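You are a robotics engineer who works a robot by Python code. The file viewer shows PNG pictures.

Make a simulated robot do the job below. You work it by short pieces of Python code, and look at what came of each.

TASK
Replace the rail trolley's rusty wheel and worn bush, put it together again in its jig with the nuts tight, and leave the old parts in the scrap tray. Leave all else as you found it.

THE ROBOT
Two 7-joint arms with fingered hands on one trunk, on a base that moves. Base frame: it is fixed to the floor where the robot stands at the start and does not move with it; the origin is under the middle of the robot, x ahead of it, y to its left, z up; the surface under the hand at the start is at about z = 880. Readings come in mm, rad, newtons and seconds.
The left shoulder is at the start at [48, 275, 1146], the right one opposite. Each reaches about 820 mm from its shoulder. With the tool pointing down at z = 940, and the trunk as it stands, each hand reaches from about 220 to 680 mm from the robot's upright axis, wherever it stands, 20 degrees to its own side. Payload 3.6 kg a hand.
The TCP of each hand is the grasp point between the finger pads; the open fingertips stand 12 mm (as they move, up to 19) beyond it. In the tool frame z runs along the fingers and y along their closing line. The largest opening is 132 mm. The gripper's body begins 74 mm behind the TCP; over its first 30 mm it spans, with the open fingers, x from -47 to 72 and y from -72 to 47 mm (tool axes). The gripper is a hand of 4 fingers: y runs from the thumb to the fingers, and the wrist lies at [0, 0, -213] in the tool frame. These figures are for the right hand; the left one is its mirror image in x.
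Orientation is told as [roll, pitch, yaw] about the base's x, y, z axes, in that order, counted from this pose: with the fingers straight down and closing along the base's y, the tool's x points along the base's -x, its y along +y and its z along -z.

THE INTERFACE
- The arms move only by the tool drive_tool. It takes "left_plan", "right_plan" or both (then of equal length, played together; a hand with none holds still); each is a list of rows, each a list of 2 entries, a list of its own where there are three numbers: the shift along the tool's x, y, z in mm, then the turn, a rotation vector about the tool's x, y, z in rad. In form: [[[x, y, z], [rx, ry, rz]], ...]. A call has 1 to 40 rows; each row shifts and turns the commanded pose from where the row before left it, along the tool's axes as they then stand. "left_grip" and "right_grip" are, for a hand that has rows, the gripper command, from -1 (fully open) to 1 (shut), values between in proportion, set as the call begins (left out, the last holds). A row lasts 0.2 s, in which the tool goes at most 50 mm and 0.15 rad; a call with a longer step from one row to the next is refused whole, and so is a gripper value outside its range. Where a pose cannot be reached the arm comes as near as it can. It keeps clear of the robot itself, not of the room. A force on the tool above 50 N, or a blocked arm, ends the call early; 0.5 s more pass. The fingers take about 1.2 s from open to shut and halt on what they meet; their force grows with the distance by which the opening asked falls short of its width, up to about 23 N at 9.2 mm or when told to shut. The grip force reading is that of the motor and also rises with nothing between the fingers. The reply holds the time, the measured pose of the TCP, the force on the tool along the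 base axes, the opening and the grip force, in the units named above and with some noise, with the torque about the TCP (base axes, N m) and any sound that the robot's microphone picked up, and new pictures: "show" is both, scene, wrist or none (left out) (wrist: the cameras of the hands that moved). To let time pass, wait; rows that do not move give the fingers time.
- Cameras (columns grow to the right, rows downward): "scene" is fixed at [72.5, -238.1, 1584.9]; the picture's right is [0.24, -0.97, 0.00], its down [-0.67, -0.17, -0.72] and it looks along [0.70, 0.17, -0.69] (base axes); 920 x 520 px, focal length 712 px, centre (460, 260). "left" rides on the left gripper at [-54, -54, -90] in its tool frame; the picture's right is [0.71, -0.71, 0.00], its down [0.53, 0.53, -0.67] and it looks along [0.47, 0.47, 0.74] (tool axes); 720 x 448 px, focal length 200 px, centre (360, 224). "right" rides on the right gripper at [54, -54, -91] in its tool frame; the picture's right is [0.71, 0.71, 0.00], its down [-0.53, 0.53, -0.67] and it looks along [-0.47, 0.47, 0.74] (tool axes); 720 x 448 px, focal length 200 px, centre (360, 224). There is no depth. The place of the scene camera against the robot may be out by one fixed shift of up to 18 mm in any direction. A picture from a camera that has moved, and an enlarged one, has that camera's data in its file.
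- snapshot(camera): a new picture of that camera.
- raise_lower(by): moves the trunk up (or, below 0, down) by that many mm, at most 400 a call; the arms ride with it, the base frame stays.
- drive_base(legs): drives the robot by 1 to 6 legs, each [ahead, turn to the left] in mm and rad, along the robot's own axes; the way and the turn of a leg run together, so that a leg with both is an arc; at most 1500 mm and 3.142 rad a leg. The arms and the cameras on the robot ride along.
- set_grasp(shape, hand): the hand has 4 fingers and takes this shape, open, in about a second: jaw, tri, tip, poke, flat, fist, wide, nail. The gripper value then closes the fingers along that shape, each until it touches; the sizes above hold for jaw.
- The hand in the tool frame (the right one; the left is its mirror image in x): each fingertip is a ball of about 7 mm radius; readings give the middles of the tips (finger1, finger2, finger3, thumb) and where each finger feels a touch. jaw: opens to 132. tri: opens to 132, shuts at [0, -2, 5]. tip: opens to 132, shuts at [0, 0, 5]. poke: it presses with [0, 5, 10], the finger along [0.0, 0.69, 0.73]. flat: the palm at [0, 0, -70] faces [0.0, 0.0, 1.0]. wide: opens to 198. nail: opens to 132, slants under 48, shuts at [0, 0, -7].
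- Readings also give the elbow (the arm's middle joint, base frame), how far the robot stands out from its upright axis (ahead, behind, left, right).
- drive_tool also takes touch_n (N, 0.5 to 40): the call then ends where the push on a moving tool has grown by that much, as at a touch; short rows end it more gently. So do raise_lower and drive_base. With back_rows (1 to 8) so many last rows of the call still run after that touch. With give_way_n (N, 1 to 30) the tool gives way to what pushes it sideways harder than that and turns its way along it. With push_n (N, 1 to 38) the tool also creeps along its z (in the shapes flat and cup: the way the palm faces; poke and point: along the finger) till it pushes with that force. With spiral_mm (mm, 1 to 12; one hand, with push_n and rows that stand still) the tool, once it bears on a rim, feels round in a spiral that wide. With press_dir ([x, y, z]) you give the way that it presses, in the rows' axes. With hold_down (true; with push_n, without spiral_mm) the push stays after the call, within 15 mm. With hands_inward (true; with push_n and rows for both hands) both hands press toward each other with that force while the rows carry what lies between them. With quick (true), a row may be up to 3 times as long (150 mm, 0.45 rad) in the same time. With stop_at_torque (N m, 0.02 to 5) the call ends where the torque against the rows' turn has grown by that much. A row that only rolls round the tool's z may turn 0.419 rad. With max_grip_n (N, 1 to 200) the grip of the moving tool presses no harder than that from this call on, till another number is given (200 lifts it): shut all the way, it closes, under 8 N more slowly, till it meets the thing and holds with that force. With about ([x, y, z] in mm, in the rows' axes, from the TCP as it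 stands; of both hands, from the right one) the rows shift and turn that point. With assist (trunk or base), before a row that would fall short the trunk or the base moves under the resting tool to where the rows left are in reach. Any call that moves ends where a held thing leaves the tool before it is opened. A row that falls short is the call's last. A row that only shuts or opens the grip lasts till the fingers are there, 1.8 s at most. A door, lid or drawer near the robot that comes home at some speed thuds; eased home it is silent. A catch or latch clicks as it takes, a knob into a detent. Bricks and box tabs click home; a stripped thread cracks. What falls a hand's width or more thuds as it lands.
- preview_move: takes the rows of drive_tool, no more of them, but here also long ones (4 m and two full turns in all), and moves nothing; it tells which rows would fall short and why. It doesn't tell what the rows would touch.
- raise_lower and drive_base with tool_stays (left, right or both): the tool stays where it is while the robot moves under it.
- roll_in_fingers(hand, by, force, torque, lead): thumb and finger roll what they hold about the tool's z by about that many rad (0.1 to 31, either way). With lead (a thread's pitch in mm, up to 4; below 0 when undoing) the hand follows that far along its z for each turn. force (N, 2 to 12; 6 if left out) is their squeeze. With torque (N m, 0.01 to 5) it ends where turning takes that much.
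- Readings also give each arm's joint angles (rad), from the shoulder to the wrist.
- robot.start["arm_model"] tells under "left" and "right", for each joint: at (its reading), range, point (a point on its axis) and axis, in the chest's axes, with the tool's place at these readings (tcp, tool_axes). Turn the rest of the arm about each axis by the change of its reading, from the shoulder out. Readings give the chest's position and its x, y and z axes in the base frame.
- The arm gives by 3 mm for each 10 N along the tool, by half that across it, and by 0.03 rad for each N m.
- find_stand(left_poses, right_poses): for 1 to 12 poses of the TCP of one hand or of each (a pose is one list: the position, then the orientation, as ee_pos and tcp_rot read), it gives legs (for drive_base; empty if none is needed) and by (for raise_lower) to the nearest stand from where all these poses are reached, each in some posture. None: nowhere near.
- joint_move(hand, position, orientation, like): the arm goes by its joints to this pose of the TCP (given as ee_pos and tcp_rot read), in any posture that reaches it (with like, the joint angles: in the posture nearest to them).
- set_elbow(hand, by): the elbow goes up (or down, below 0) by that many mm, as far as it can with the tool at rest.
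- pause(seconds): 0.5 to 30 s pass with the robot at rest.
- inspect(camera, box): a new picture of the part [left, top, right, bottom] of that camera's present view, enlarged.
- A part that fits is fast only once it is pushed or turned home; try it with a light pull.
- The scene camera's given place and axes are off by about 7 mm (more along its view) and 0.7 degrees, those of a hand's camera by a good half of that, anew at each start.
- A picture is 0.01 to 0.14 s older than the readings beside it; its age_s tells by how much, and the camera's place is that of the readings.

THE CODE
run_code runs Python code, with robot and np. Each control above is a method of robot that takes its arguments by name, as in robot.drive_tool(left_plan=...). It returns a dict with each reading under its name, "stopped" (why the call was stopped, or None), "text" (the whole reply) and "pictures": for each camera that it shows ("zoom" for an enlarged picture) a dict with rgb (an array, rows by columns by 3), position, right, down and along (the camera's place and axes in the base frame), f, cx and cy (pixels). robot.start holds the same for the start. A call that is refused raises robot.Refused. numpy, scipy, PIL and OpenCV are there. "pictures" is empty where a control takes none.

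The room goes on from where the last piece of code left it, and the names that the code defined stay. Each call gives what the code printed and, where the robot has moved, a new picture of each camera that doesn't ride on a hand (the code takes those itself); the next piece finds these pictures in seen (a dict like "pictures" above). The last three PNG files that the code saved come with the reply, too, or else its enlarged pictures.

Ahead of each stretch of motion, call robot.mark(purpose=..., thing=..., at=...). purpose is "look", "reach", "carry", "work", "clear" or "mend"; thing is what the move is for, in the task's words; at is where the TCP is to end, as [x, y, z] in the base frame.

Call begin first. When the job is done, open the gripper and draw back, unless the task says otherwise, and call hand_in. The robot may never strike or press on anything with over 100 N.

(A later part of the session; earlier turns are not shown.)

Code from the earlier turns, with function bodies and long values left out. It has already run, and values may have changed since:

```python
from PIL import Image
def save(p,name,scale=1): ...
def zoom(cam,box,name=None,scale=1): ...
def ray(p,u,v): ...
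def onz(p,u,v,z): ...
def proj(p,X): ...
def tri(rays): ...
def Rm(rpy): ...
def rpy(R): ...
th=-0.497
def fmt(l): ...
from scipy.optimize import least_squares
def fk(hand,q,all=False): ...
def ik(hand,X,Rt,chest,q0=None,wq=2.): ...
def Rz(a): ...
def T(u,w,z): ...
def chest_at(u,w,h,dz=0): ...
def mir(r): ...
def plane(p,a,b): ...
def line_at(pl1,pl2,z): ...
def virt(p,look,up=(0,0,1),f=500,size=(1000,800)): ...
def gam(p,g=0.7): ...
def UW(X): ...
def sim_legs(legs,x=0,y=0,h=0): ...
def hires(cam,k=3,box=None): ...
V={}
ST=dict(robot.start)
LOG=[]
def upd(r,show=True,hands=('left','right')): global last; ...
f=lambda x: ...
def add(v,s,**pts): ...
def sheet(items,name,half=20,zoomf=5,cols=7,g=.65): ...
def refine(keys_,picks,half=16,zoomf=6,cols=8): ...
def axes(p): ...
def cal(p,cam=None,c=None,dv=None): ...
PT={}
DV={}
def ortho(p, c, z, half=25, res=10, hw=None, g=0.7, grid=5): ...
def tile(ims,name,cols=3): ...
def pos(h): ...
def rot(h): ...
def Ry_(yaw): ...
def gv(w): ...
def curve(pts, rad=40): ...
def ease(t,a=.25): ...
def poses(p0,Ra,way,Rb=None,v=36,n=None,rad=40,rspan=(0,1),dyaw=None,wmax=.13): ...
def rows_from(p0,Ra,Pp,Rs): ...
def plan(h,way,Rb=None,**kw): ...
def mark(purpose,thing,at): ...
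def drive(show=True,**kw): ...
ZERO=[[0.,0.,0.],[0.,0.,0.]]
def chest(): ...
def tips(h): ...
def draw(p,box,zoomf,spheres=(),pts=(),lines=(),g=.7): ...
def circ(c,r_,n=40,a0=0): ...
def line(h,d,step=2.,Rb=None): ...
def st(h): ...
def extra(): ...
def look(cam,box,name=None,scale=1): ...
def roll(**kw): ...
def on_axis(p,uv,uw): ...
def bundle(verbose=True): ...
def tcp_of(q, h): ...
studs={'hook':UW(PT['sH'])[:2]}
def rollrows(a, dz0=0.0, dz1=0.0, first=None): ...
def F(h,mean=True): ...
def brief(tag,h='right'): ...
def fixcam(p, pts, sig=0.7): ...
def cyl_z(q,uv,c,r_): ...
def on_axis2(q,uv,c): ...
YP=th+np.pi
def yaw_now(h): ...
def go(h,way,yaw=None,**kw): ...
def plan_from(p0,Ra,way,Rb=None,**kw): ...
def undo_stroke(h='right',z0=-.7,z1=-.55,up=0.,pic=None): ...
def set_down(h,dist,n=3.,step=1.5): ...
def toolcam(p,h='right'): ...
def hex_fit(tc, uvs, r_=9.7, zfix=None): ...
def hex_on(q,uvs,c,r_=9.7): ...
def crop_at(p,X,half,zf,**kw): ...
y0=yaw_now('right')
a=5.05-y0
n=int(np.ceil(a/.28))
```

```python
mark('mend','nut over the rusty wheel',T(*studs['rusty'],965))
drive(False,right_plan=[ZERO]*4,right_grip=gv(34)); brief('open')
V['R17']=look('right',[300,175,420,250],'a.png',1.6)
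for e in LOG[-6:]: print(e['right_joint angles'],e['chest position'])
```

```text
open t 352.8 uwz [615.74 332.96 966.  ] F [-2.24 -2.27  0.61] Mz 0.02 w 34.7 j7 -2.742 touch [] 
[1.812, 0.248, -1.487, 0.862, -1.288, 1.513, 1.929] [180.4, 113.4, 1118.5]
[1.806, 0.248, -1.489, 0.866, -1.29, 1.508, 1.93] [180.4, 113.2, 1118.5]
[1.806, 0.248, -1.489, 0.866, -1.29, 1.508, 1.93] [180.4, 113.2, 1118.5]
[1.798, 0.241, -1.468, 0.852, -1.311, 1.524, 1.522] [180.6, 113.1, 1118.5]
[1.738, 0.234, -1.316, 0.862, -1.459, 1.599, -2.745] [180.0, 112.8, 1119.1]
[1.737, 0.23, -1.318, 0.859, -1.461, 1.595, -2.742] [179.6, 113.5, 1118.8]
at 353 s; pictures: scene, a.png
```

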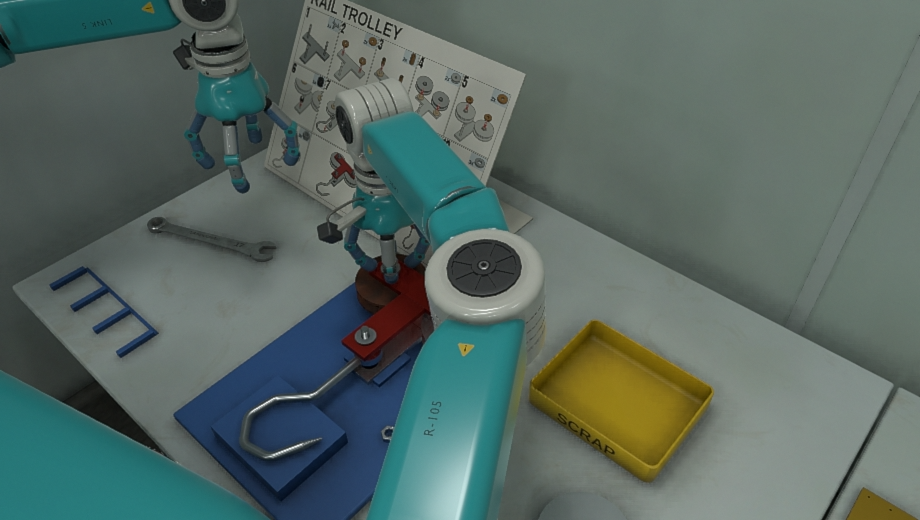

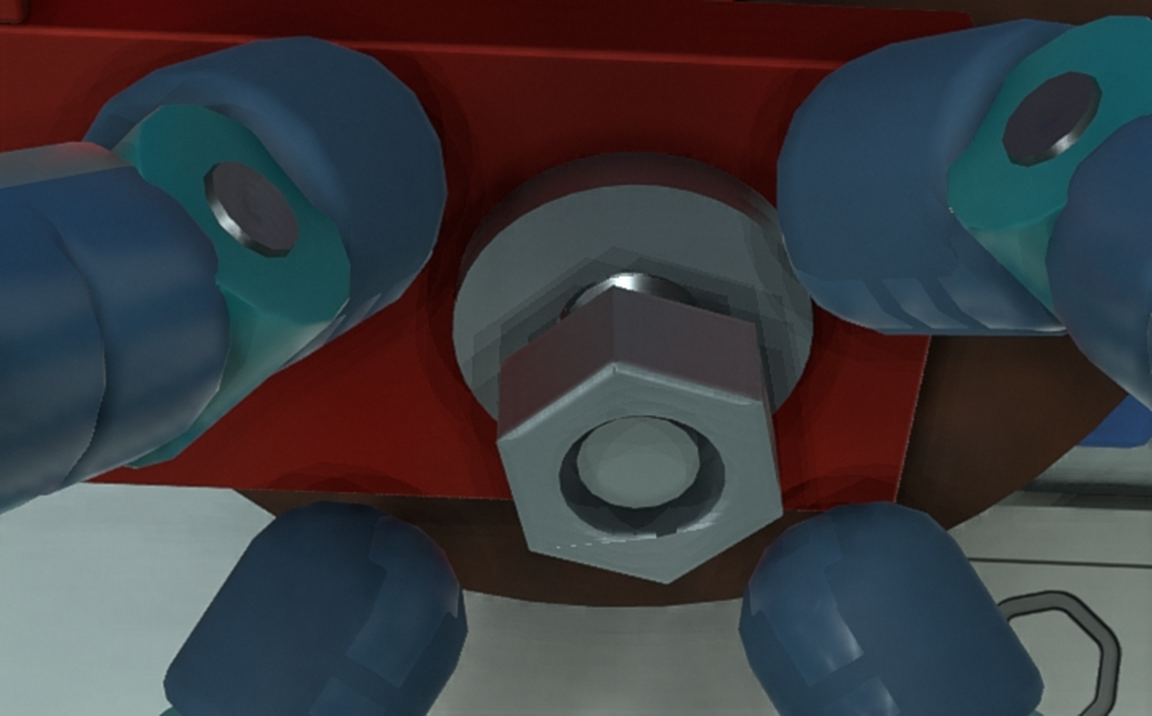

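```python
mark('work','nut over the rusty wheel',T(*studs['rusty'],966))
drive(False,right_plan=rollrows(5.05+.029,.6,.6)+[ZERO]); brief('back')
V['R17']=look('right',[300,175,420,250],'a.png',1.3)
```

```text
back t 356.0 uwz [614.73 332.53 964.2 ] F [-0.58 -1.45 -0.5 ] Mz -0.02 w 34.7 j7 2.323 touch []
at 356 s; pictures: scene, a.png
```

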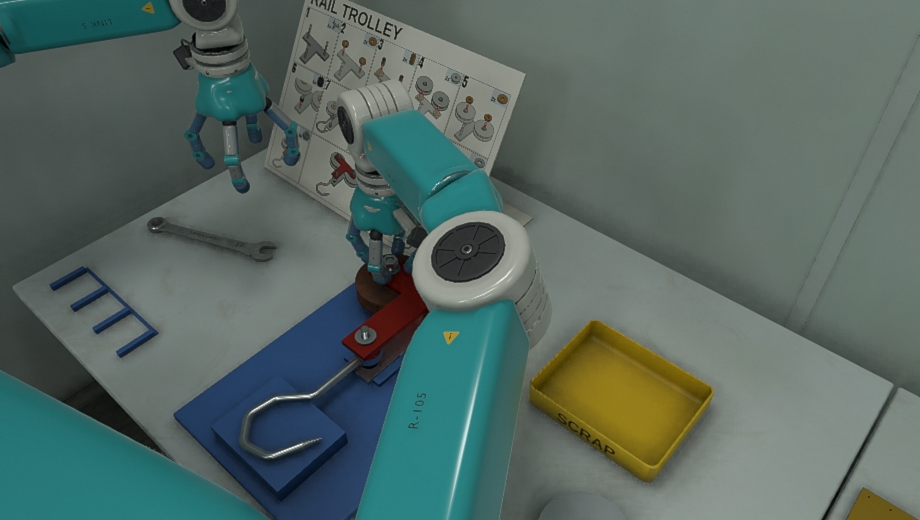

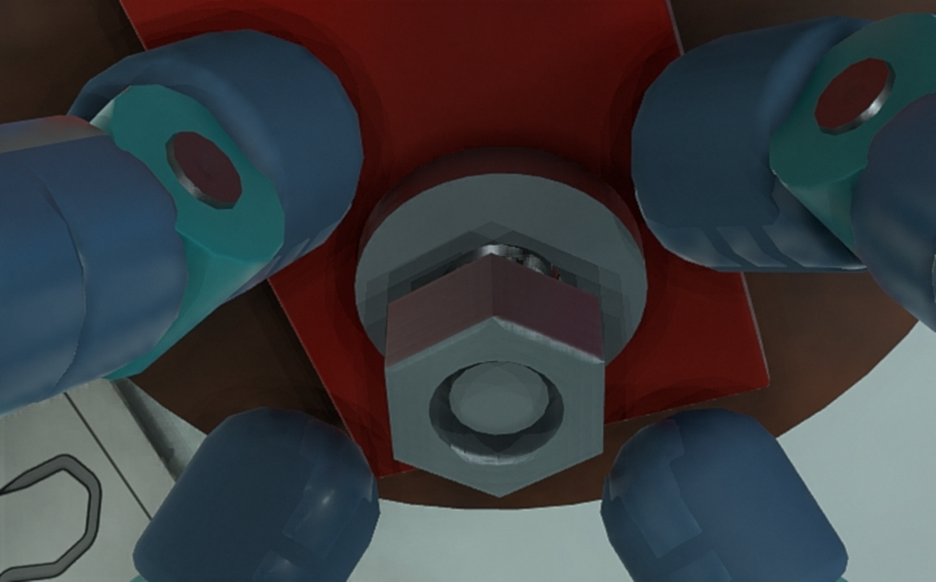

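```python
def tch(h='right'): return [t for t in (last.get(h+'_touch') or []) if t]
drive(False,right_plan=[ZERO],right_grip=1.,max_grip_n=19); brief('grip')
ims=[]
for i in range(4):
    f=rot('right').T@np.array(last['right_force']); f=np.where(np.abs(f)>1.2,f,0)*.4
    rows=[[[float(f[0])/4,float(f[1])/4,-.03],[0,0,-.125]]]*4+[[[0,0,-.03],[0,0,-.125]]]*4
    drive(False,right_plan=rows,stop_at_torque=.35); brief('undo'); print('  gf',ST['right_finger_force'])
    ims.append(Image.fromarray(look('right',[300,175,420,250])['rgb']))
    t=tch()
    if last['stopped'] or len(t)<4 or np.abs(np.mean(t,0)[:2]).max()>1.8: break
tile(ims,'a.png',2)
```

```text
grip t 357.5 uwz [614.58 332.79 963.9 ] F [0.1  0.03 0.13] Mz 0.02 w 12.2 j7 2.318 touch [[8.1, 0.7, 4.6], [0.7, 9.8, 6.0], [-11.0, -1.2, 4.2], [-1.1, -8.0, 5.0]] 
undo t 359.6 uwz [615.6  333.23 963.8 ] F [3.86 1.07 0.4 ] Mz 0.01 w 11.8 j7 1.326 touch [[7.9, 1.0, 4.4], [1.0, 10.5, 4.3], [-11.8, -0.9, 5.0], [-0.9, -7.8, 5.1]] 
  gf 19.0
undo t 361.7 uwz [615.93 332.61 964.1 ] F [ 2.21  4.95 -0.6 ] Mz 0.02 w 11.2 j7 0.319 touch [[7.8, 1.1, 4.7], [0.7, 9.9, 4.1], [-10.7, -0.7, 5.0], [-0.1, -8.1, 4.7]] 
  gf 19.3
undo t 364.0 uwz [617.1  335.29 963.6 ] F [-1.65  2.63  1.4 ] Mz 0.01 w 11.8 j7 -0.679 touch [[7.8, 1.0, 4.7], [1.4, 9.5, 5.6], [-10.3, -2.1, 4.9], [-1.1, -8.0, 5.3]] 
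  gf 12.6
undo t 366.2 uwz [615.41 336.31 963.2 ] F [-3.12  0.93 -0.4 ] Mz -0.02 w 11.7 j7 -1.684 touch [[7.7, 0.3, 4.3], [1.7, 10.1, 4.7], [-10.0, -1.3, 5.4], [-1.0, -8.5, 5.6]] 
  gf 18.9
at 366 s; pictures: scene, a.png
```

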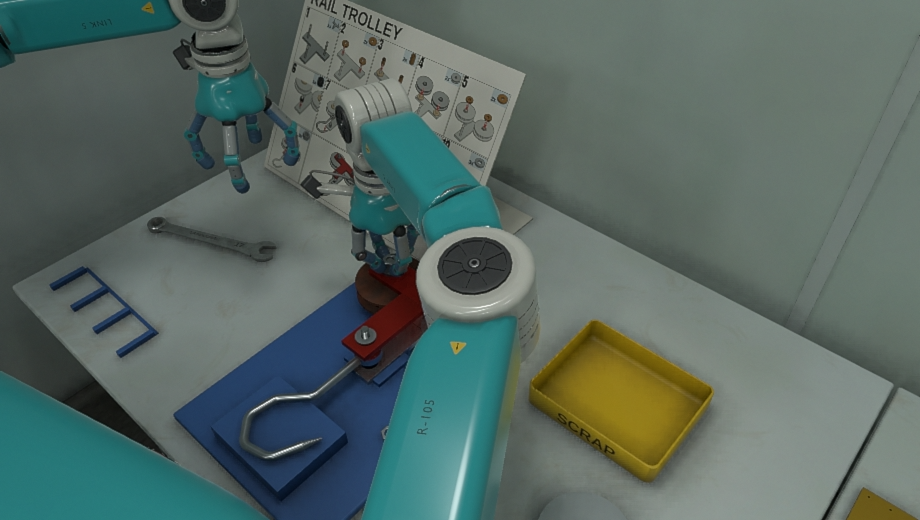

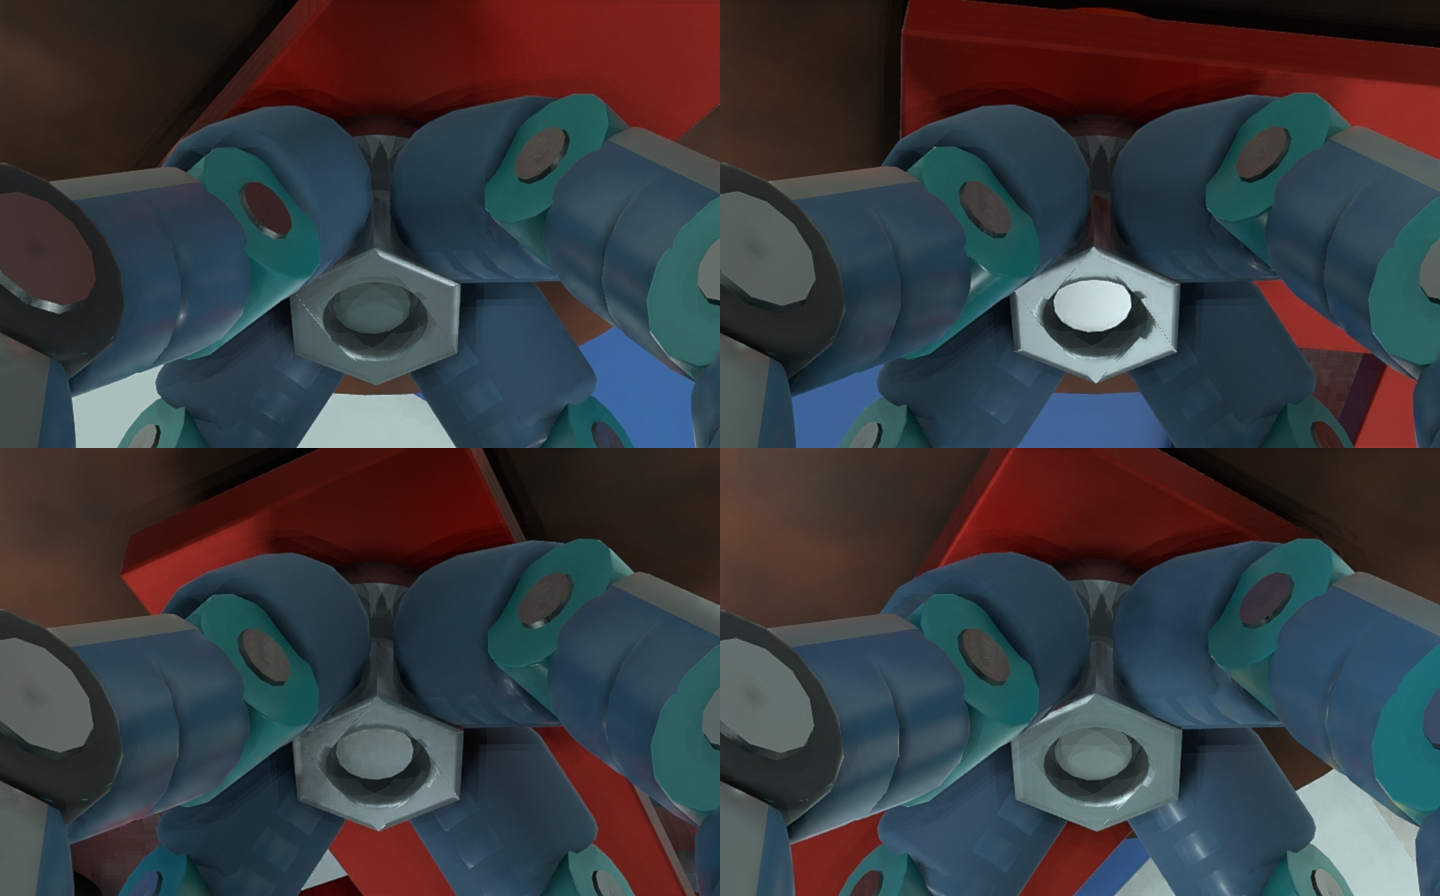

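```python
f=rot('right').T@np.array(last['right_force']); f=f*.4
rows=[[[float(f[0])/4,float(f[1])/4,-.05],[0,0,-.125]]]*4+[[[0,0,-.4],[0,0,-.125]]]*4
drive(False,right_plan=rows,stop_at_torque=.35); brief('undo')
V['R18']=look('right',[300,175,420,250],'b.png',1.3)
```

```text
undo t 368.3 uwz [612.04 339.15 973.6 ] F [-6.62  6.54  6.5 ] Mz -0.03 w 11.4 j7 -2.679 touch [[-12.2, 0.3, 9.9]]
at 368 s; pictures: scene, b.png
```

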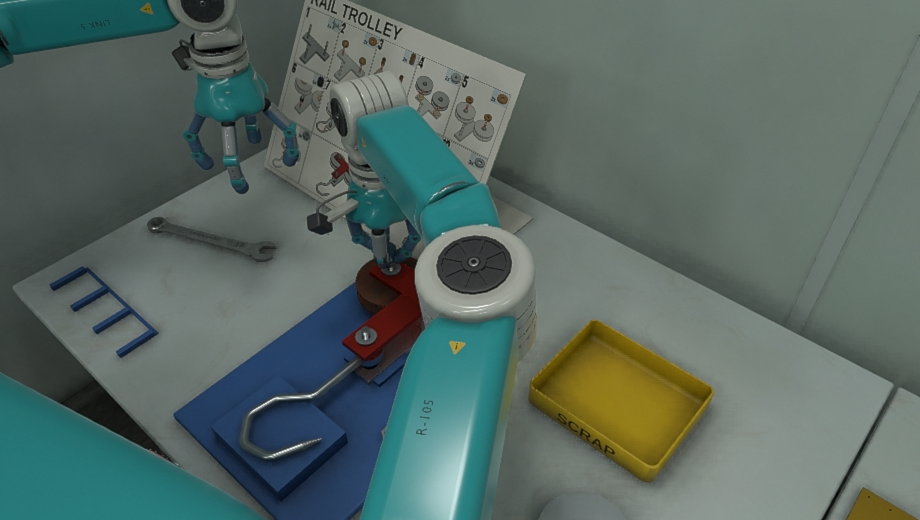

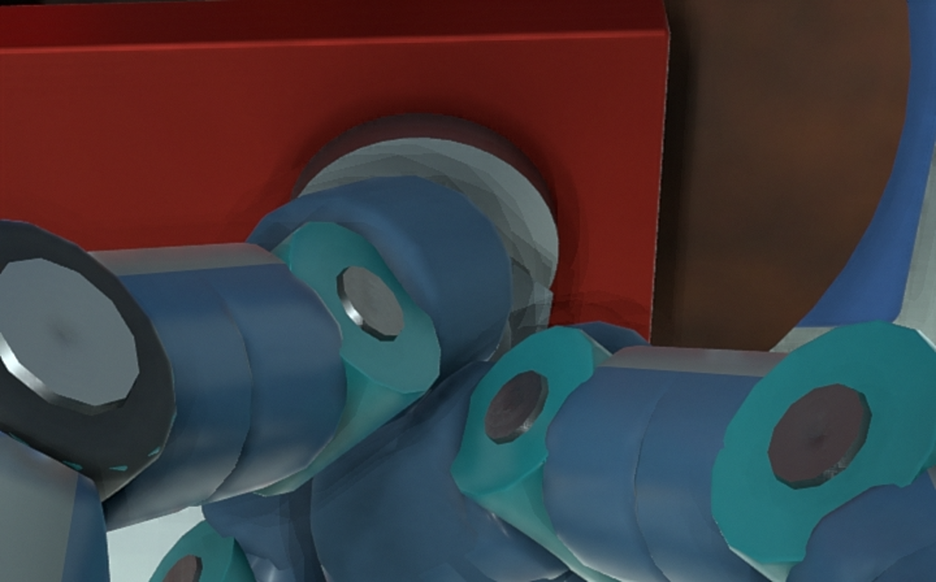

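```python
mark('mend','nut over the rusty wheel',T(*studs['rusty'],970))
drive(False,right_plan=[[[0,0,-2.],[0,0,0]]]*2+[ZERO]*4,right_grip=gv(40)); brief('open')
V['R17']=look('right',[300,175,420,250],'a.png',1.6)
```

```text
open t 369.7 uwz [616.17 336.15 969.1 ] F [-0.02  0.09 -0.13] Mz 0.03 w 40.2 j7 -2.676 touch []
at 370 s; pictures: scene, a.png
```

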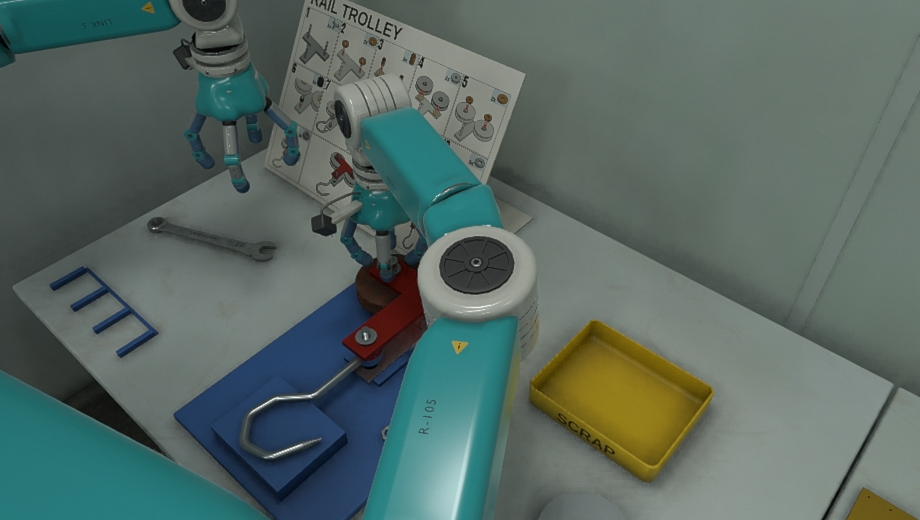

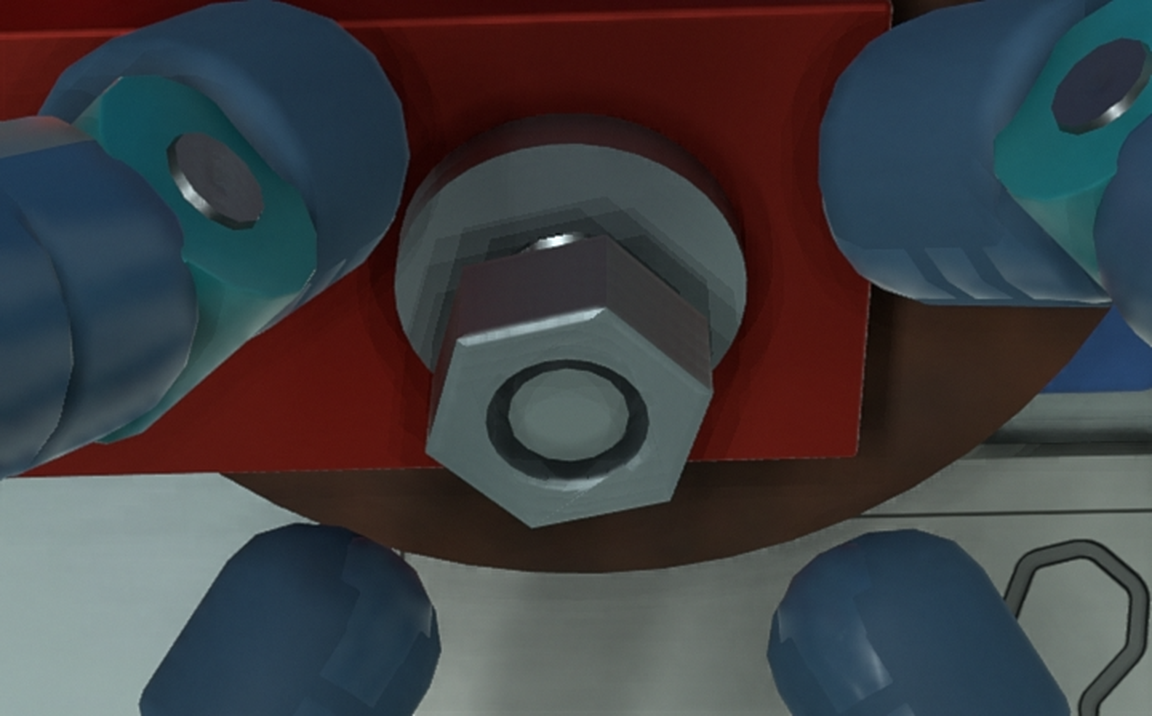

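```python
base=set(robot.start)|{'left_mean force','right_mean force','right_touch','left_touch',"left joints allow a turn about the tool's z of","right joints allow a turn about the tool's z of"}
for e in LOG:
    x={k:v for k,v in e.items() if k not in base}
    if x: print(e.get('time_s'),str(x)[:230])
V['S4']=hires('scene',6,box=(350,240,440,300))
a=crop_at(V['S4'],PT['sR']-[0,0,6],90,3.5,lines=[circ(PT['sR'],4)]); a.save('a.png')
```

```text
15.7 {'stopped in row 11 (right hand)': "the force on the tool changed by as much as was asked; the commanded pose now lies on the row's line, as far along as the tool got"}
87.5 {'fingers rolled': -17.104, 'strokes': 7}
148.6 {'stopped in row 5 (right hand)': "the force on the tool changed by as much as was asked; the commanded pose now lies on the row's line, as far along as the tool got"}
150.2 {'stopped in row 6 (right hand)': "the force on the tool changed by as much as was asked; the commanded pose now lies on the row's line, as far along as the tool got"}
217.3 {'stopped in row 6 (right hand)': "the force on the tool changed by as much as was asked; the commanded pose now lies on the row's line, as far along as the tool got"}
266.2 {'stopped in row 13 (right hand)': 'the held thing left the tool; the commanded pose is now the measured one'}
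300.2 {'stopped in row 3 (right hand)': 'the held thing left the tool; the commanded pose is now the measured one'}
341.6 {'stopped in row 4 (right hand)': 'the torque grew by the amount asked; the commanded pose is now the measured one'}
at 370 s; pictures: a.png
```

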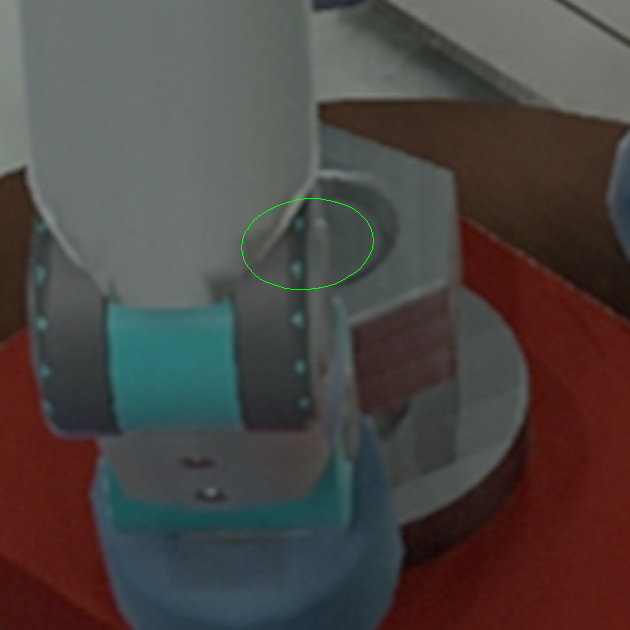

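```python
q=fixcam(V['R17'],[(PT['sR'],np.array([569,414])/1.6)],sig=1.)
pT,RT=tcp_of(q,'right'); print(UW(pT),rpy(RT)*1e3)
print(hex_on(q,{k:np.array(uv)/1.6 for k,uv in {0:(457,340),1:(604,309),2:(713,390),3:(670,501),4:(533,528),5:(426,451)}.items()},PT['sR']))
upd(robot.set_grasp(shape='nail',hand='right'),False)
y=yaw_now('right'); d=T(*studs['rusty'],966)-pT; d=RT.T@d
rows=rollrows(y-2.35); rows[0][0]=[float(x) for x in d]
drive(False,right_plan=rows+[ZERO]*2,right_grip=gv(27)); brief('near')
V['R17']=look('right',[300,175,420,250],'a.png',1.6)
```

```text
[615.76 335.8  969.66] [   -4.39     5.02 -1316.33]
(np.float64(962.3752883567455), np.float64(0.2698462494158529), np.float64(1.404621237843736))
near t 373.1 uwz [614.85 332.93 966.7 ] F [ 0.15  0.15 -0.14] Mz -0.03 w 28.1 j7 -0.054 touch []
at 373 s; pictures: scene, a.png
```

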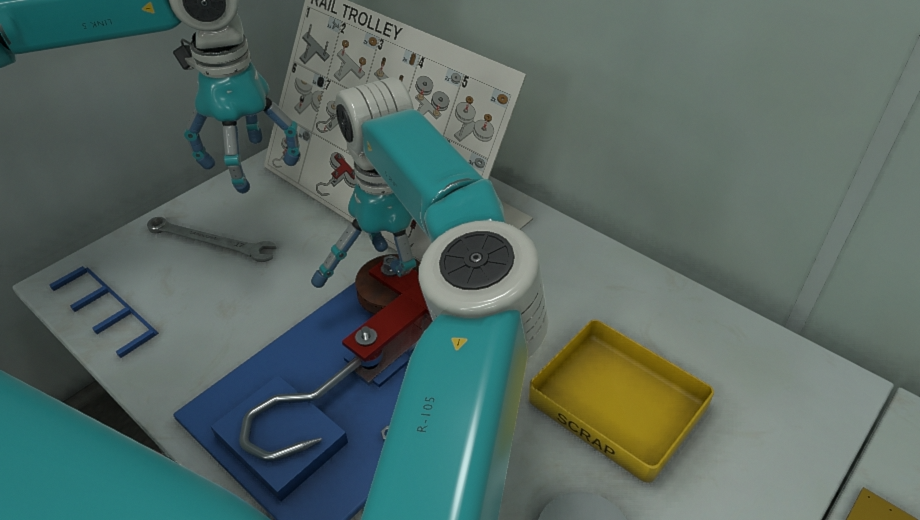

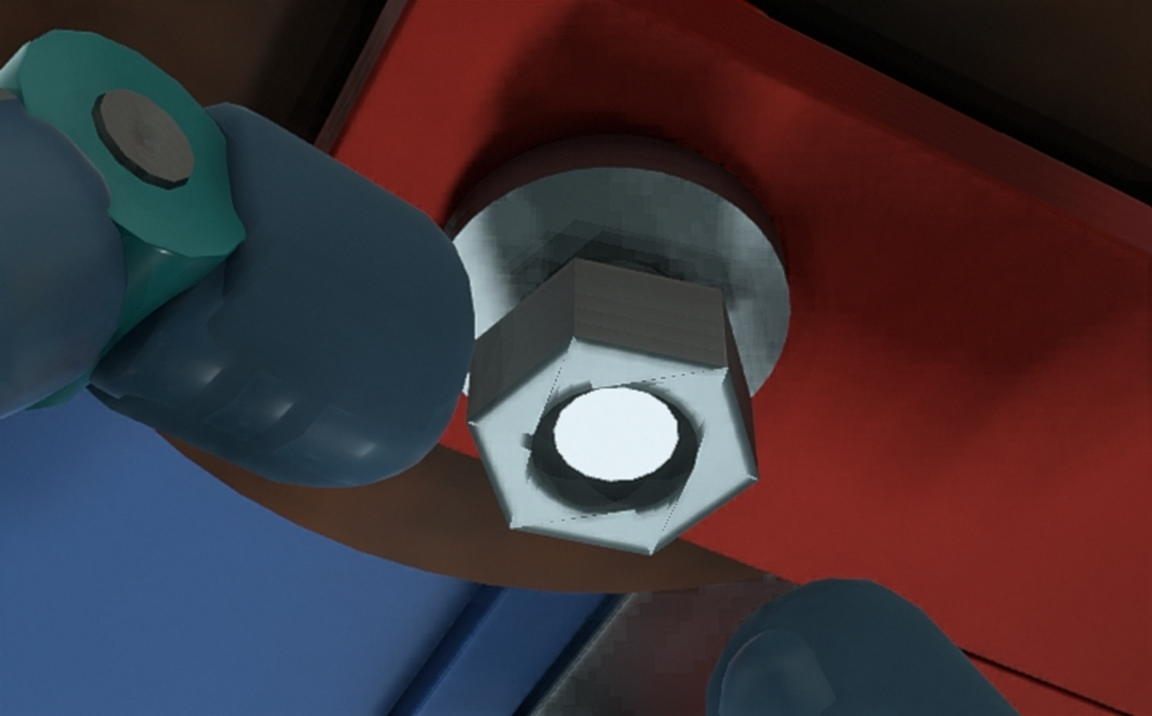

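```python
s=onz(toolcam(V['R17']),616/1.6,433/1.6,5.2); print(s)
mark('work','nut over the rusty wheel',T(*studs['rusty'],965))
drive(False,right_plan=[[[float(s[0])*.4,float(s[1])*.4,dz],[0,0,0]] for dz in (4.,5.5)]+[[[0,0,4.],[0,0,0]],ZERO]); brief('down')
V['R17']=look('right',[300,190,420,265],'a.png',1.)
drive(False,right_plan=[ZERO],right_grip=1.,max_grip_n=14); brief('grip'); print(ST['right_fingertips'])
V['R18']=look('right',[300,190,420,265],'b.png',1.)
```

```text
[ 1.28 -0.55  5.2 ]
down t 374.1 uwz [616.11 332.48 952.1 ] F [-0.87 -0.7   0.8 ] Mz 0.01 w 27.5 j7 -0.056 touch [] 
grip t 375.6 uwz [616.26 332.22 952.1 ] F [-0.09 -0.22  0.04] Mz -0.01 w 14.3 j7 -0.056 touch [[0.2, 7.9, -8.5], [0.3, -8.9, -7.6]] 
[[84.2, -0.3, 1.3], [0.2, 12.0, -7.9], [-86.4, 0.2, -2.1], [-0.8, -13.3, -8.6]]
at 376 s; pictures: scene, a.png, b.png
```

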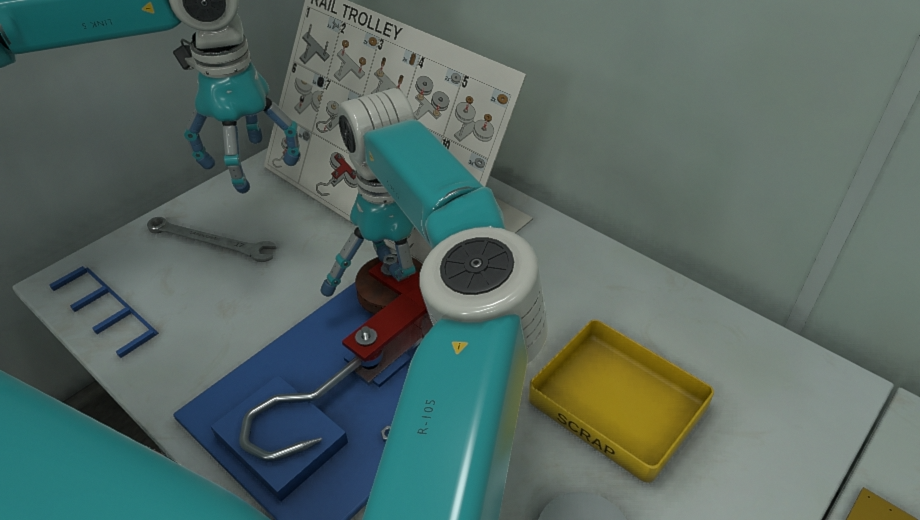

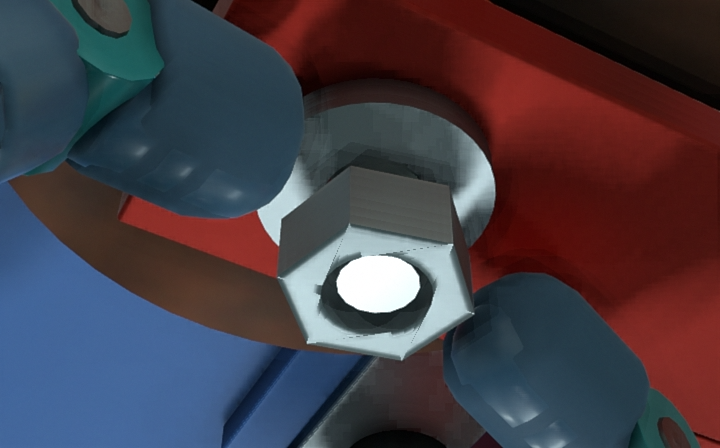

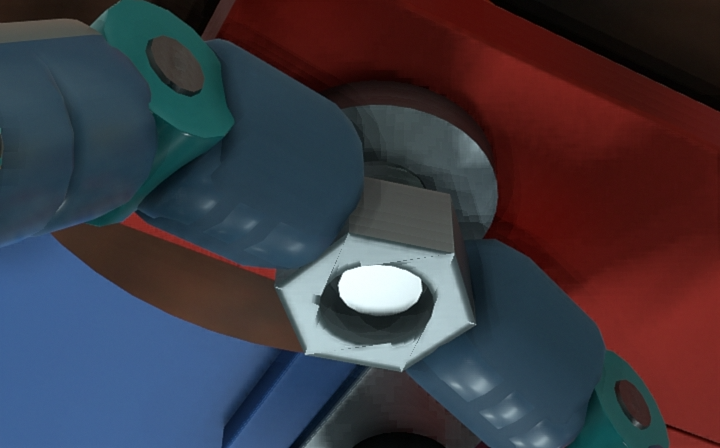

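```python
drive(False,right_plan=[[[0,0,-1.5],[0,0,0]]]*2+[[[0,0,-3.],[0,0,0]]]*2,touch_n=9); brief('lift'); print(ST['right_fingertips'])
V['R18']=look('right',[300,190,420,265],'b.png',1.)
```

```text
lift t 376.9 uwz [615.77 333.32 961.5 ] F [ 0.2  -0.58 -0.3 ] Mz 0.01 w 10.4 j7 -0.061 touch [[-0.5, 6.4, -9.0], [0.4, -10.2, -9.4]] 
[[85.0, -0.4, -0.3], [-0.5, 7.7, -10.1], [-75.5, -0.7, 4.0], [0.0, -10.2, -8.8]]
at 377 s; pictures: scene, b.png
```

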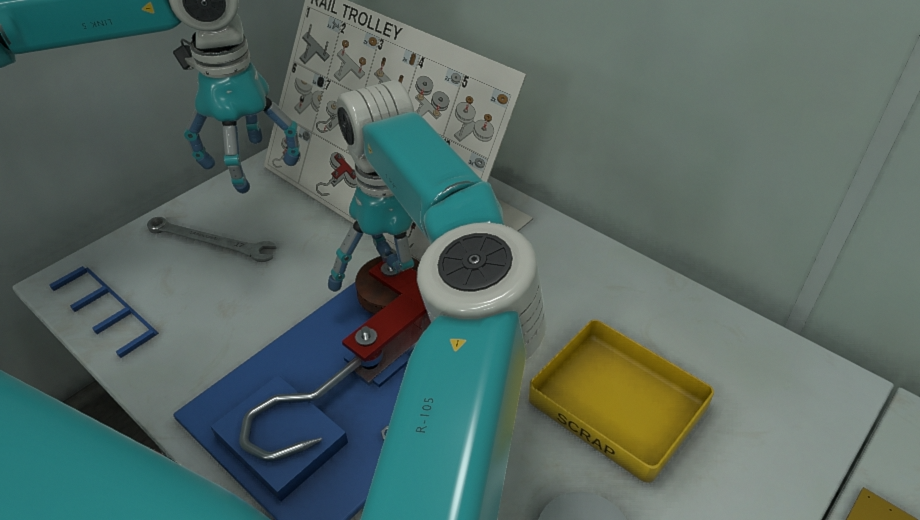

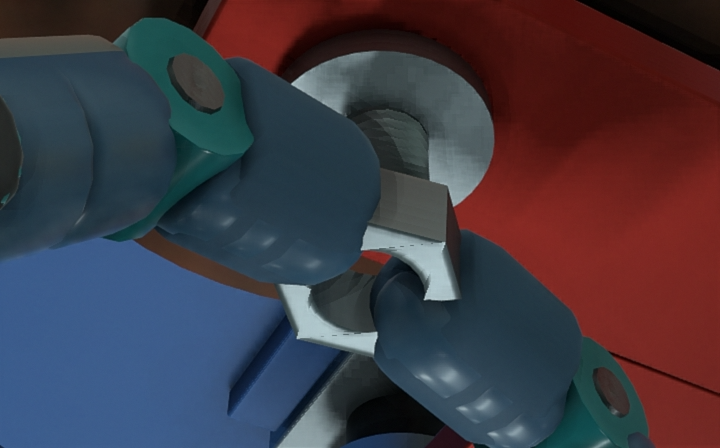

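```python
ZT=881.5; u_,w_=482,102
mark('carry','third nut',T(u_,w_,ZT+10.5))
p=pos('right')
pl=go('right',[p+[0,0,28],T(u_+20,w_+25,990),T(u_,w_,ZT+17)],YP,n=20,rspan=(0.2,.9),rad=[12,50])
Pp,Rs=poses(p,rot('right'),[p+[0,0,28],T(u_+20,w_+25,990),T(u_,w_,ZT+17)],Ry_(YP),dyaw=YP-yaw_now('right'),n=20,rspan=(0.2,.9),rad=[12,50])
for a,b in list(zip(Pp,Rs))[1::2]: print(UW(a),UW(a+b@[76,0,10]),UW(a+b@[-76,0,10]))
s0=cal(dict(seen['scene'],cam='scene'))
for uv in [(530,401),(648,481),(713,405)]: print('tray foot',UW(onz(s0,*uv,ZT)))
print('bush',UW(onz(cal(V['R0']),775/2*3,207/2*3,ZT+30)))
```

```text
[615.77 333.32 970.67] [688.45 311.34 960.14] [542.96 355.33 961.21]
[609.39 321.75 989.53] [682.07 299.76 979.  ] [536.57 343.75 980.06]
[588.35 283.59 989.62] [661.37 262.77 979.12] [515.2  304.43 980.12]
[566.2  243.43 989.72] [640.13 226.06 979.3 ] [492.16 260.81 980.14]
[544.05 203.26 989.82] [618.85 190.05 979.5 ] [469.17 216.48 980.13]
[521.89 163.12 989.54] [597.33 154.11 979.32] [446.4  172.13 979.75]
[501.13 127.7  971.42] [576.96 122.92 961.31] [425.26 132.48 961.53]
[489.57 111.46 933.13] [565.56 110.25 923.1 ] [413.58 112.68 923.16]
[483.89 104.37 907.16] [559.89 104.37 897.16] [407.89 104.37 897.16]
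[482.  102.  898.5] [558.  102.  888.5] [406.  102.  888.5]
tray foot [610.31  98.52 881.5 ]
tray foot [612.13 -61.08 881.5 ]
tray foot [748.33 -67.16 881.5 ]
bush [438.3   49.77 911.5 ]
at 377 s; pictures: none, as the robot has not moved
```

```python
drive(False,right_plan=pl,max_grip_n=6); brief('carry'); print(ST['right_fingertips'])
V['R18']=look('right',[300,190,420,265],'a.png',1.)
if not last['stopped']: set_down('right',9,n=3)
V['R19']=look('right',[300,190,420,265],'b.png',1.)
```

```text
carry t 381.2 uwz [483.34 100.74 898.7 ] F [-0.89 -0.03  0.8 ] Mz 0.02 w 9.5 j7 0.188 touch [[-0.1, 7.1, -7.9], [0.6, -9.6, -8.2]] 
[[85.0, -0.4, -0.3], [-0.2, 8.9, -8.3], [-75.5, -0.7, 4.0], [-0.4, -11.2, -7.4]]
touch t 382.7 uwz [482.08 100.97 889.6 ] F [ 0.3  -0.97  1.1 ] Mz 0.01 w 9.5 j7 0.19 touch [[-0.3, 7.9, -7.5], [-76.0, 0.2, 9.5], [0.0, -9.1, -8.7]]
at 383 s; pictures: scene, a.png, b.png
```

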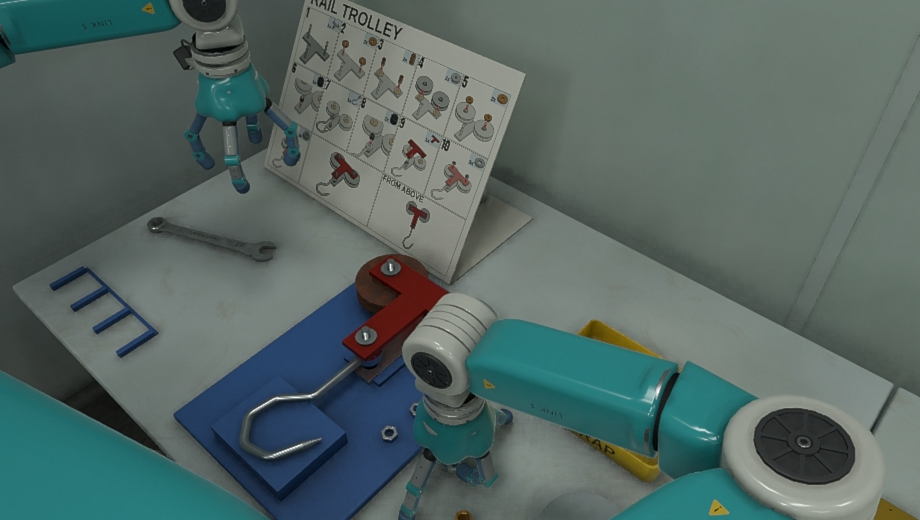

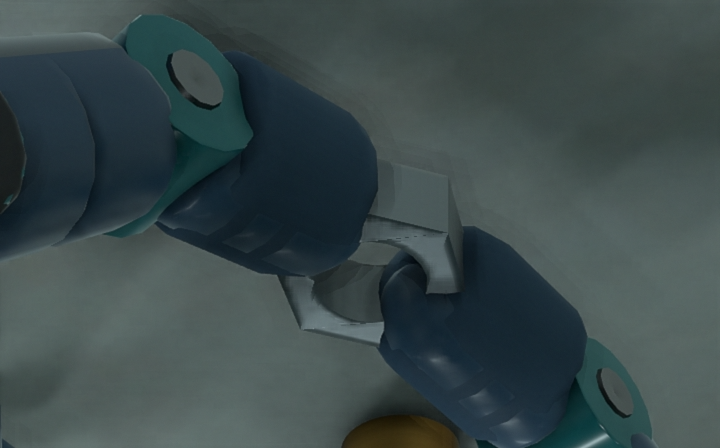

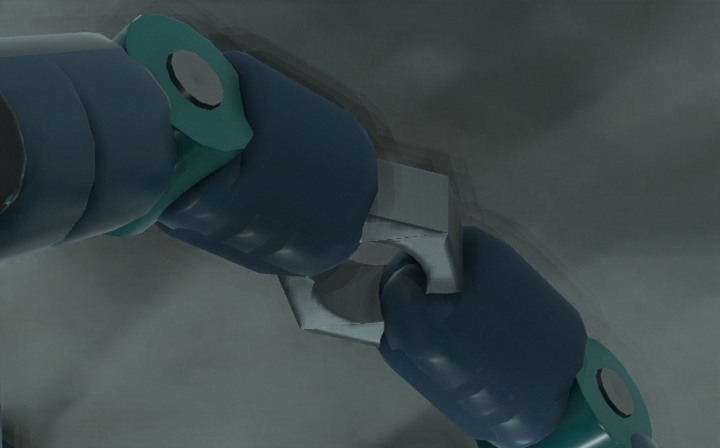

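```python
ZT=880.6
mark('clear','third nut',T(482,102,890))
drive(False,right_plan=[ZERO]*3,right_grip=gv(24)); brief('open'); extra()
V['R19']=look('right',[270,150,450,262],'b.png',1.3)
```

```text
open t 384.6 uwz [482.08 100.97 889.5 ] F [0.18 0.14 0.52] Mz 0.01 w 24.6 j7 0.192 touch [] 
    left_mean force: [-0.09, 0.01, -0.02]
    right_mean force: [0.23, 0.04, 0.52]
at 385 s; pictures: scene, b.png
```

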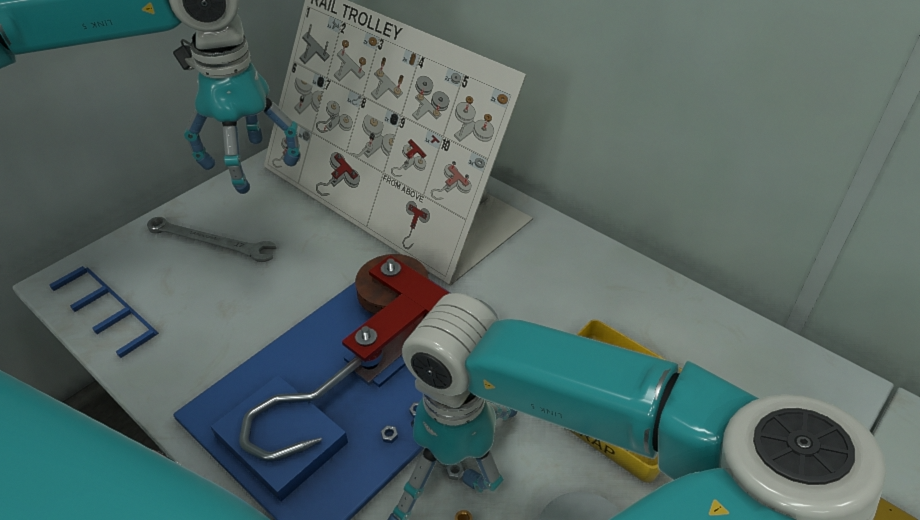

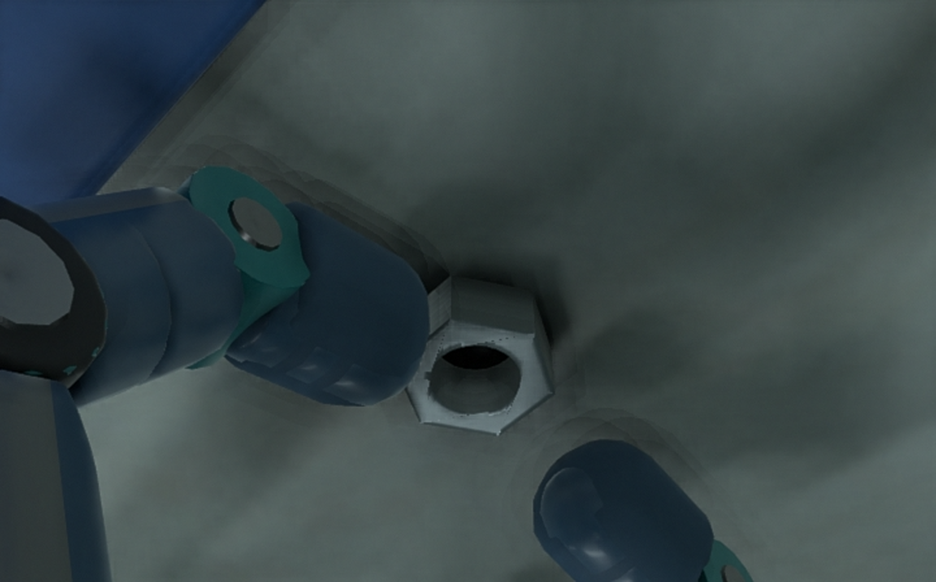

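```python
nut3=onz(cal(V['R19']),475/1.3,378/1.3,ZT+8); print('nut3',UW(nut3))
def circle_fit(obs,c,x0=(50,929),free=False):
    def f(x):
        cc=np.array(c[:2])+(x[2:4] if free else 0)
        return [np.linalg.norm(onz(q,*uv,x[1])[:2]-cc)-x[0] for q,uv in obs]
    s=least_squares(f,list(x0)+([0,0] if free else [])); return s.x,np.round(s.fun,2)
q12=cal(V['R12'],dv=DV['R12']); s1=cal(V['S1']); q16=fixcam(V['R16'],[(PT['sR'],np.array([602,371])/1.6),(PT['pLf'],np.array([555,475])/1.6)])
ob=[(q12,np.array(uv)/1.6) for uv in [(324,262),(858,250),(600,2),(500,488),(800,402)]]+[(s1,np.array(uv)/.55) for uv in [(927,366),(1098,372),(1015,429)]]
print('good wheel',circle_fit(ob,PT['sG']))
ob=[(q16,np.array(uv)/1.6) for uv in [(232,160),(972,165),(600,506),(935,5)]]+[(s1,np.array(uv)/.55) for uv in [(781,262),(862,206)]]
print('rusty wheel',circle_fit(ob,PT['sR']))
print('plate underside',on_axis2(cal(V['R3'],dv=DV['R3']),np.array([874,270])/1.6,PT['pNR']),on_axis2(cal(V['L3'],dv=DV['L3']),np.array([473,243])/1.6,PT['pNL']))
V['L8']=look('left',[330,180,450,300],'a.png',1.6)
```

```text
nut3 [482.59 103.36 888.6 ]
good wheel (array([ 47.93, 928.72]), array([-0.21,  0.19, -0.03,  0.22, -0.2 , -0.06,  0.03,  0.07]))
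rusty wheel (array([ 48.21, 928.88]), array([-0.78,  0.03, -0.25,  0.32,  0.45,  0.23]))
plate underside (np.float64(936.86), array([-0.26, -0.2 ])) (np.float64(937.25), array([-0.08,  0.02]))
at 385 s; pictures: a.png
```

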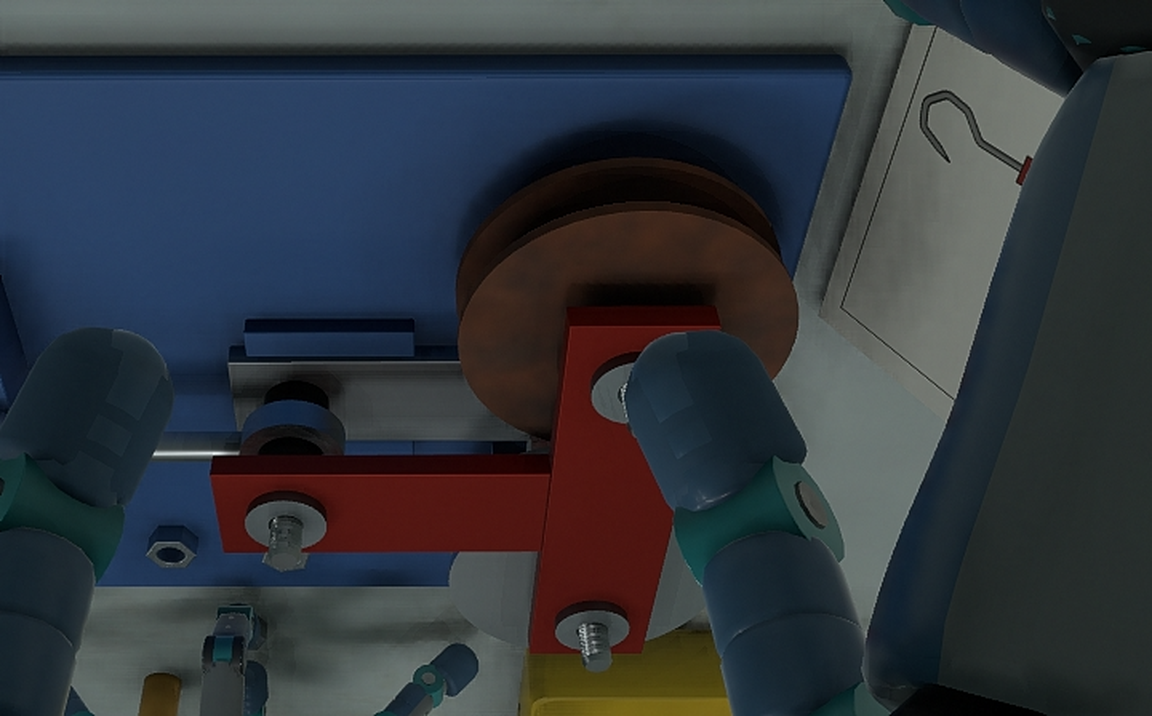

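```python
PC=np.array([615.0,273.3]); YL=th+3*np.pi/4
mark('reach','red plate',T(*PC,943.3))
n=24
pl=go('left',[T(590,360,1050),T(*PC,1010),T(*PC,985)],YL,n=n,rad=[50,20])
p=pos('right')
pr=go('right',[p+[0,0,90],T(500,95,1010)],th+np.pi/3,n=n,rspan=(.17,1),rad=[40])
print(max(np.linalg.norm(r[1]) for r in pr)); print(robot.preview_move(left_plan=pl,right_plan=pr)['text'])
Pp,Rs=poses(p,rot('right'),[p+[0,0,90],T(500,95,1010)],Ry_(th+np.pi/3),dyaw=th+np.pi/3-yaw_now('right'),n=n,rspan=(.17,1),rad=[40])
for a,b in list(zip(Pp,Rs))[3::2]: print(UW(a),UW(a+b@[96,0,0]),UW(a+b@[-96,0,0]))
```

```text
0.14014743245303296
every row is in reach
left fingertips at the last pose, as now bent (base frame): [[657.0, -6.0, 981.0], [624.0, -67.0, 981.0], [685.0, -100.0, 981.0], [718.0, -40.0, 981.0]]
right fingertips at the last pose, as now bent (base frame): [[407.0, -202.0, 1016.0], [476.0, -138.0, 1017.0], [566.0, -105.0, 1018.0], [496.0, -170.0, 1017.0]]
[482.08 100.97 898.73] [578.08 100.91 898.82] [386.08 101.03 898.63]
[482.08 100.97 910.26] [577.95  95.93 910.36] [386.22 106.   910.17]
[482.08 100.97 924.1 ] [575.84  80.32 924.19] [388.33 121.62 924.02]
[482.08 100.97 937.95] [567.18  56.53 938.02] [396.99 145.41 937.87]
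[482.33 100.89 951.78] [551.81  34.64 951.84] [412.85 167.13 951.72]
[483.3  100.56 965.58] [531.74  17.68 965.63] [434.86 183.45 965.54]
[485.47  99.84 979.23] [509.09   6.79 979.26] [461.85 192.89 979.19]
[489.75  98.41 992.27] [486.71   2.46 992.3 ] [492.79 194.37 992.25]
[ 495.39   96.54 1002.15] [ 467.16    4.78 1002.16] [ 523.62  188.29 1002.14]
[ 498.85   95.38 1008.04] [ 455.6     9.68 1008.04] [ 542.09  181.09 1008.04]
[ 500.   95. 1010.] [ 452.     11.86 1010.  ] [ 548.    178.14 1010.  ]
at 385 s; pictures: scene
```

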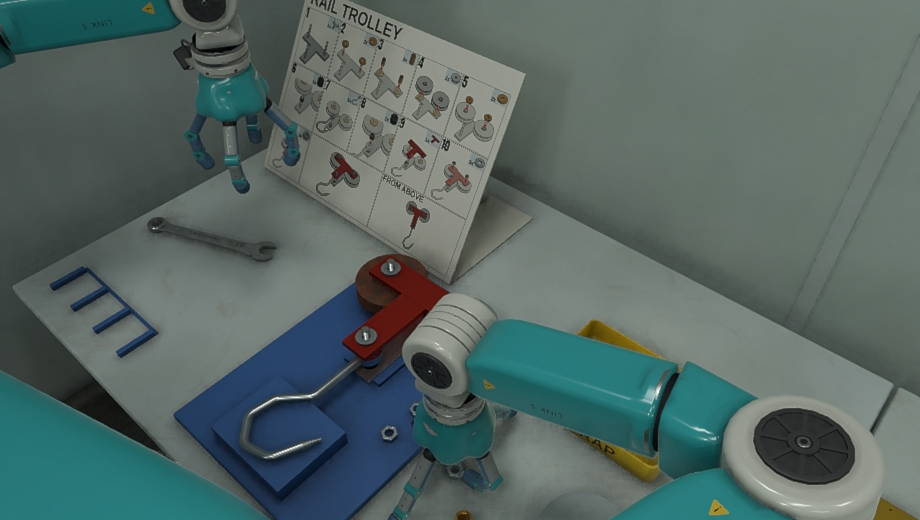

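```python
drive(False,left_plan=pl,right_plan=pr,left_grip=gv(84),max_grip_n=200); brief('over','left'); brief('wait'); print(ST['left_joint angles'],UW(np.array(ST['left_elbow'])))
V['L9']=hires('left',3,box=(160,0,600,300)); V['L9']['tcp']=pos('left')
save(gam(V['L9'],.8),'a.png',1.)
q=cal(V['L9']); print([(k,proj(q,PT[k])) for k in ('sR','sG','sH','pLn','pLf','iL','iR','pRn','pRf','pNL','pNR')])
```

```text
over t 389.9 uwz [615.79 273.72 986.9 ] F [ 0.88  0.48 -0.2 ] Mz 0.0 w 84.2 j7 1.492 touch [] 
wait t 389.9 uwz [ 501.56   96.52 1009.3 ] F [-0.18  0.13 -0.4 ] Mz -0.04 w 25.2 j7 2.131 touch [] 
[1.901, 0.157, -1.543, 0.78, -1.187, 1.517, 1.492] [ 377.74  438.9  1205.2 ]
[('sR', array([602.64, 238.4 ])), ('sG', array([602.55, 746.78])), ('sH', array([154.51, 568.68])), ('pLn', array([469.1 ,  48.93])), ('pLf', array([730.34,  44.89])), ('iL', array([510.07, 451.11])), ('iR', array([525.38, 599.84])), ('pRn', array([543.37, 752.1 ])), ('pRf', array([660.98, 751.81])), ('pNL', array([ 53.63, 453.13])), ('pNR', array([144.73, 599.58]))]
at 390 s; pictures: scene, a.png
```

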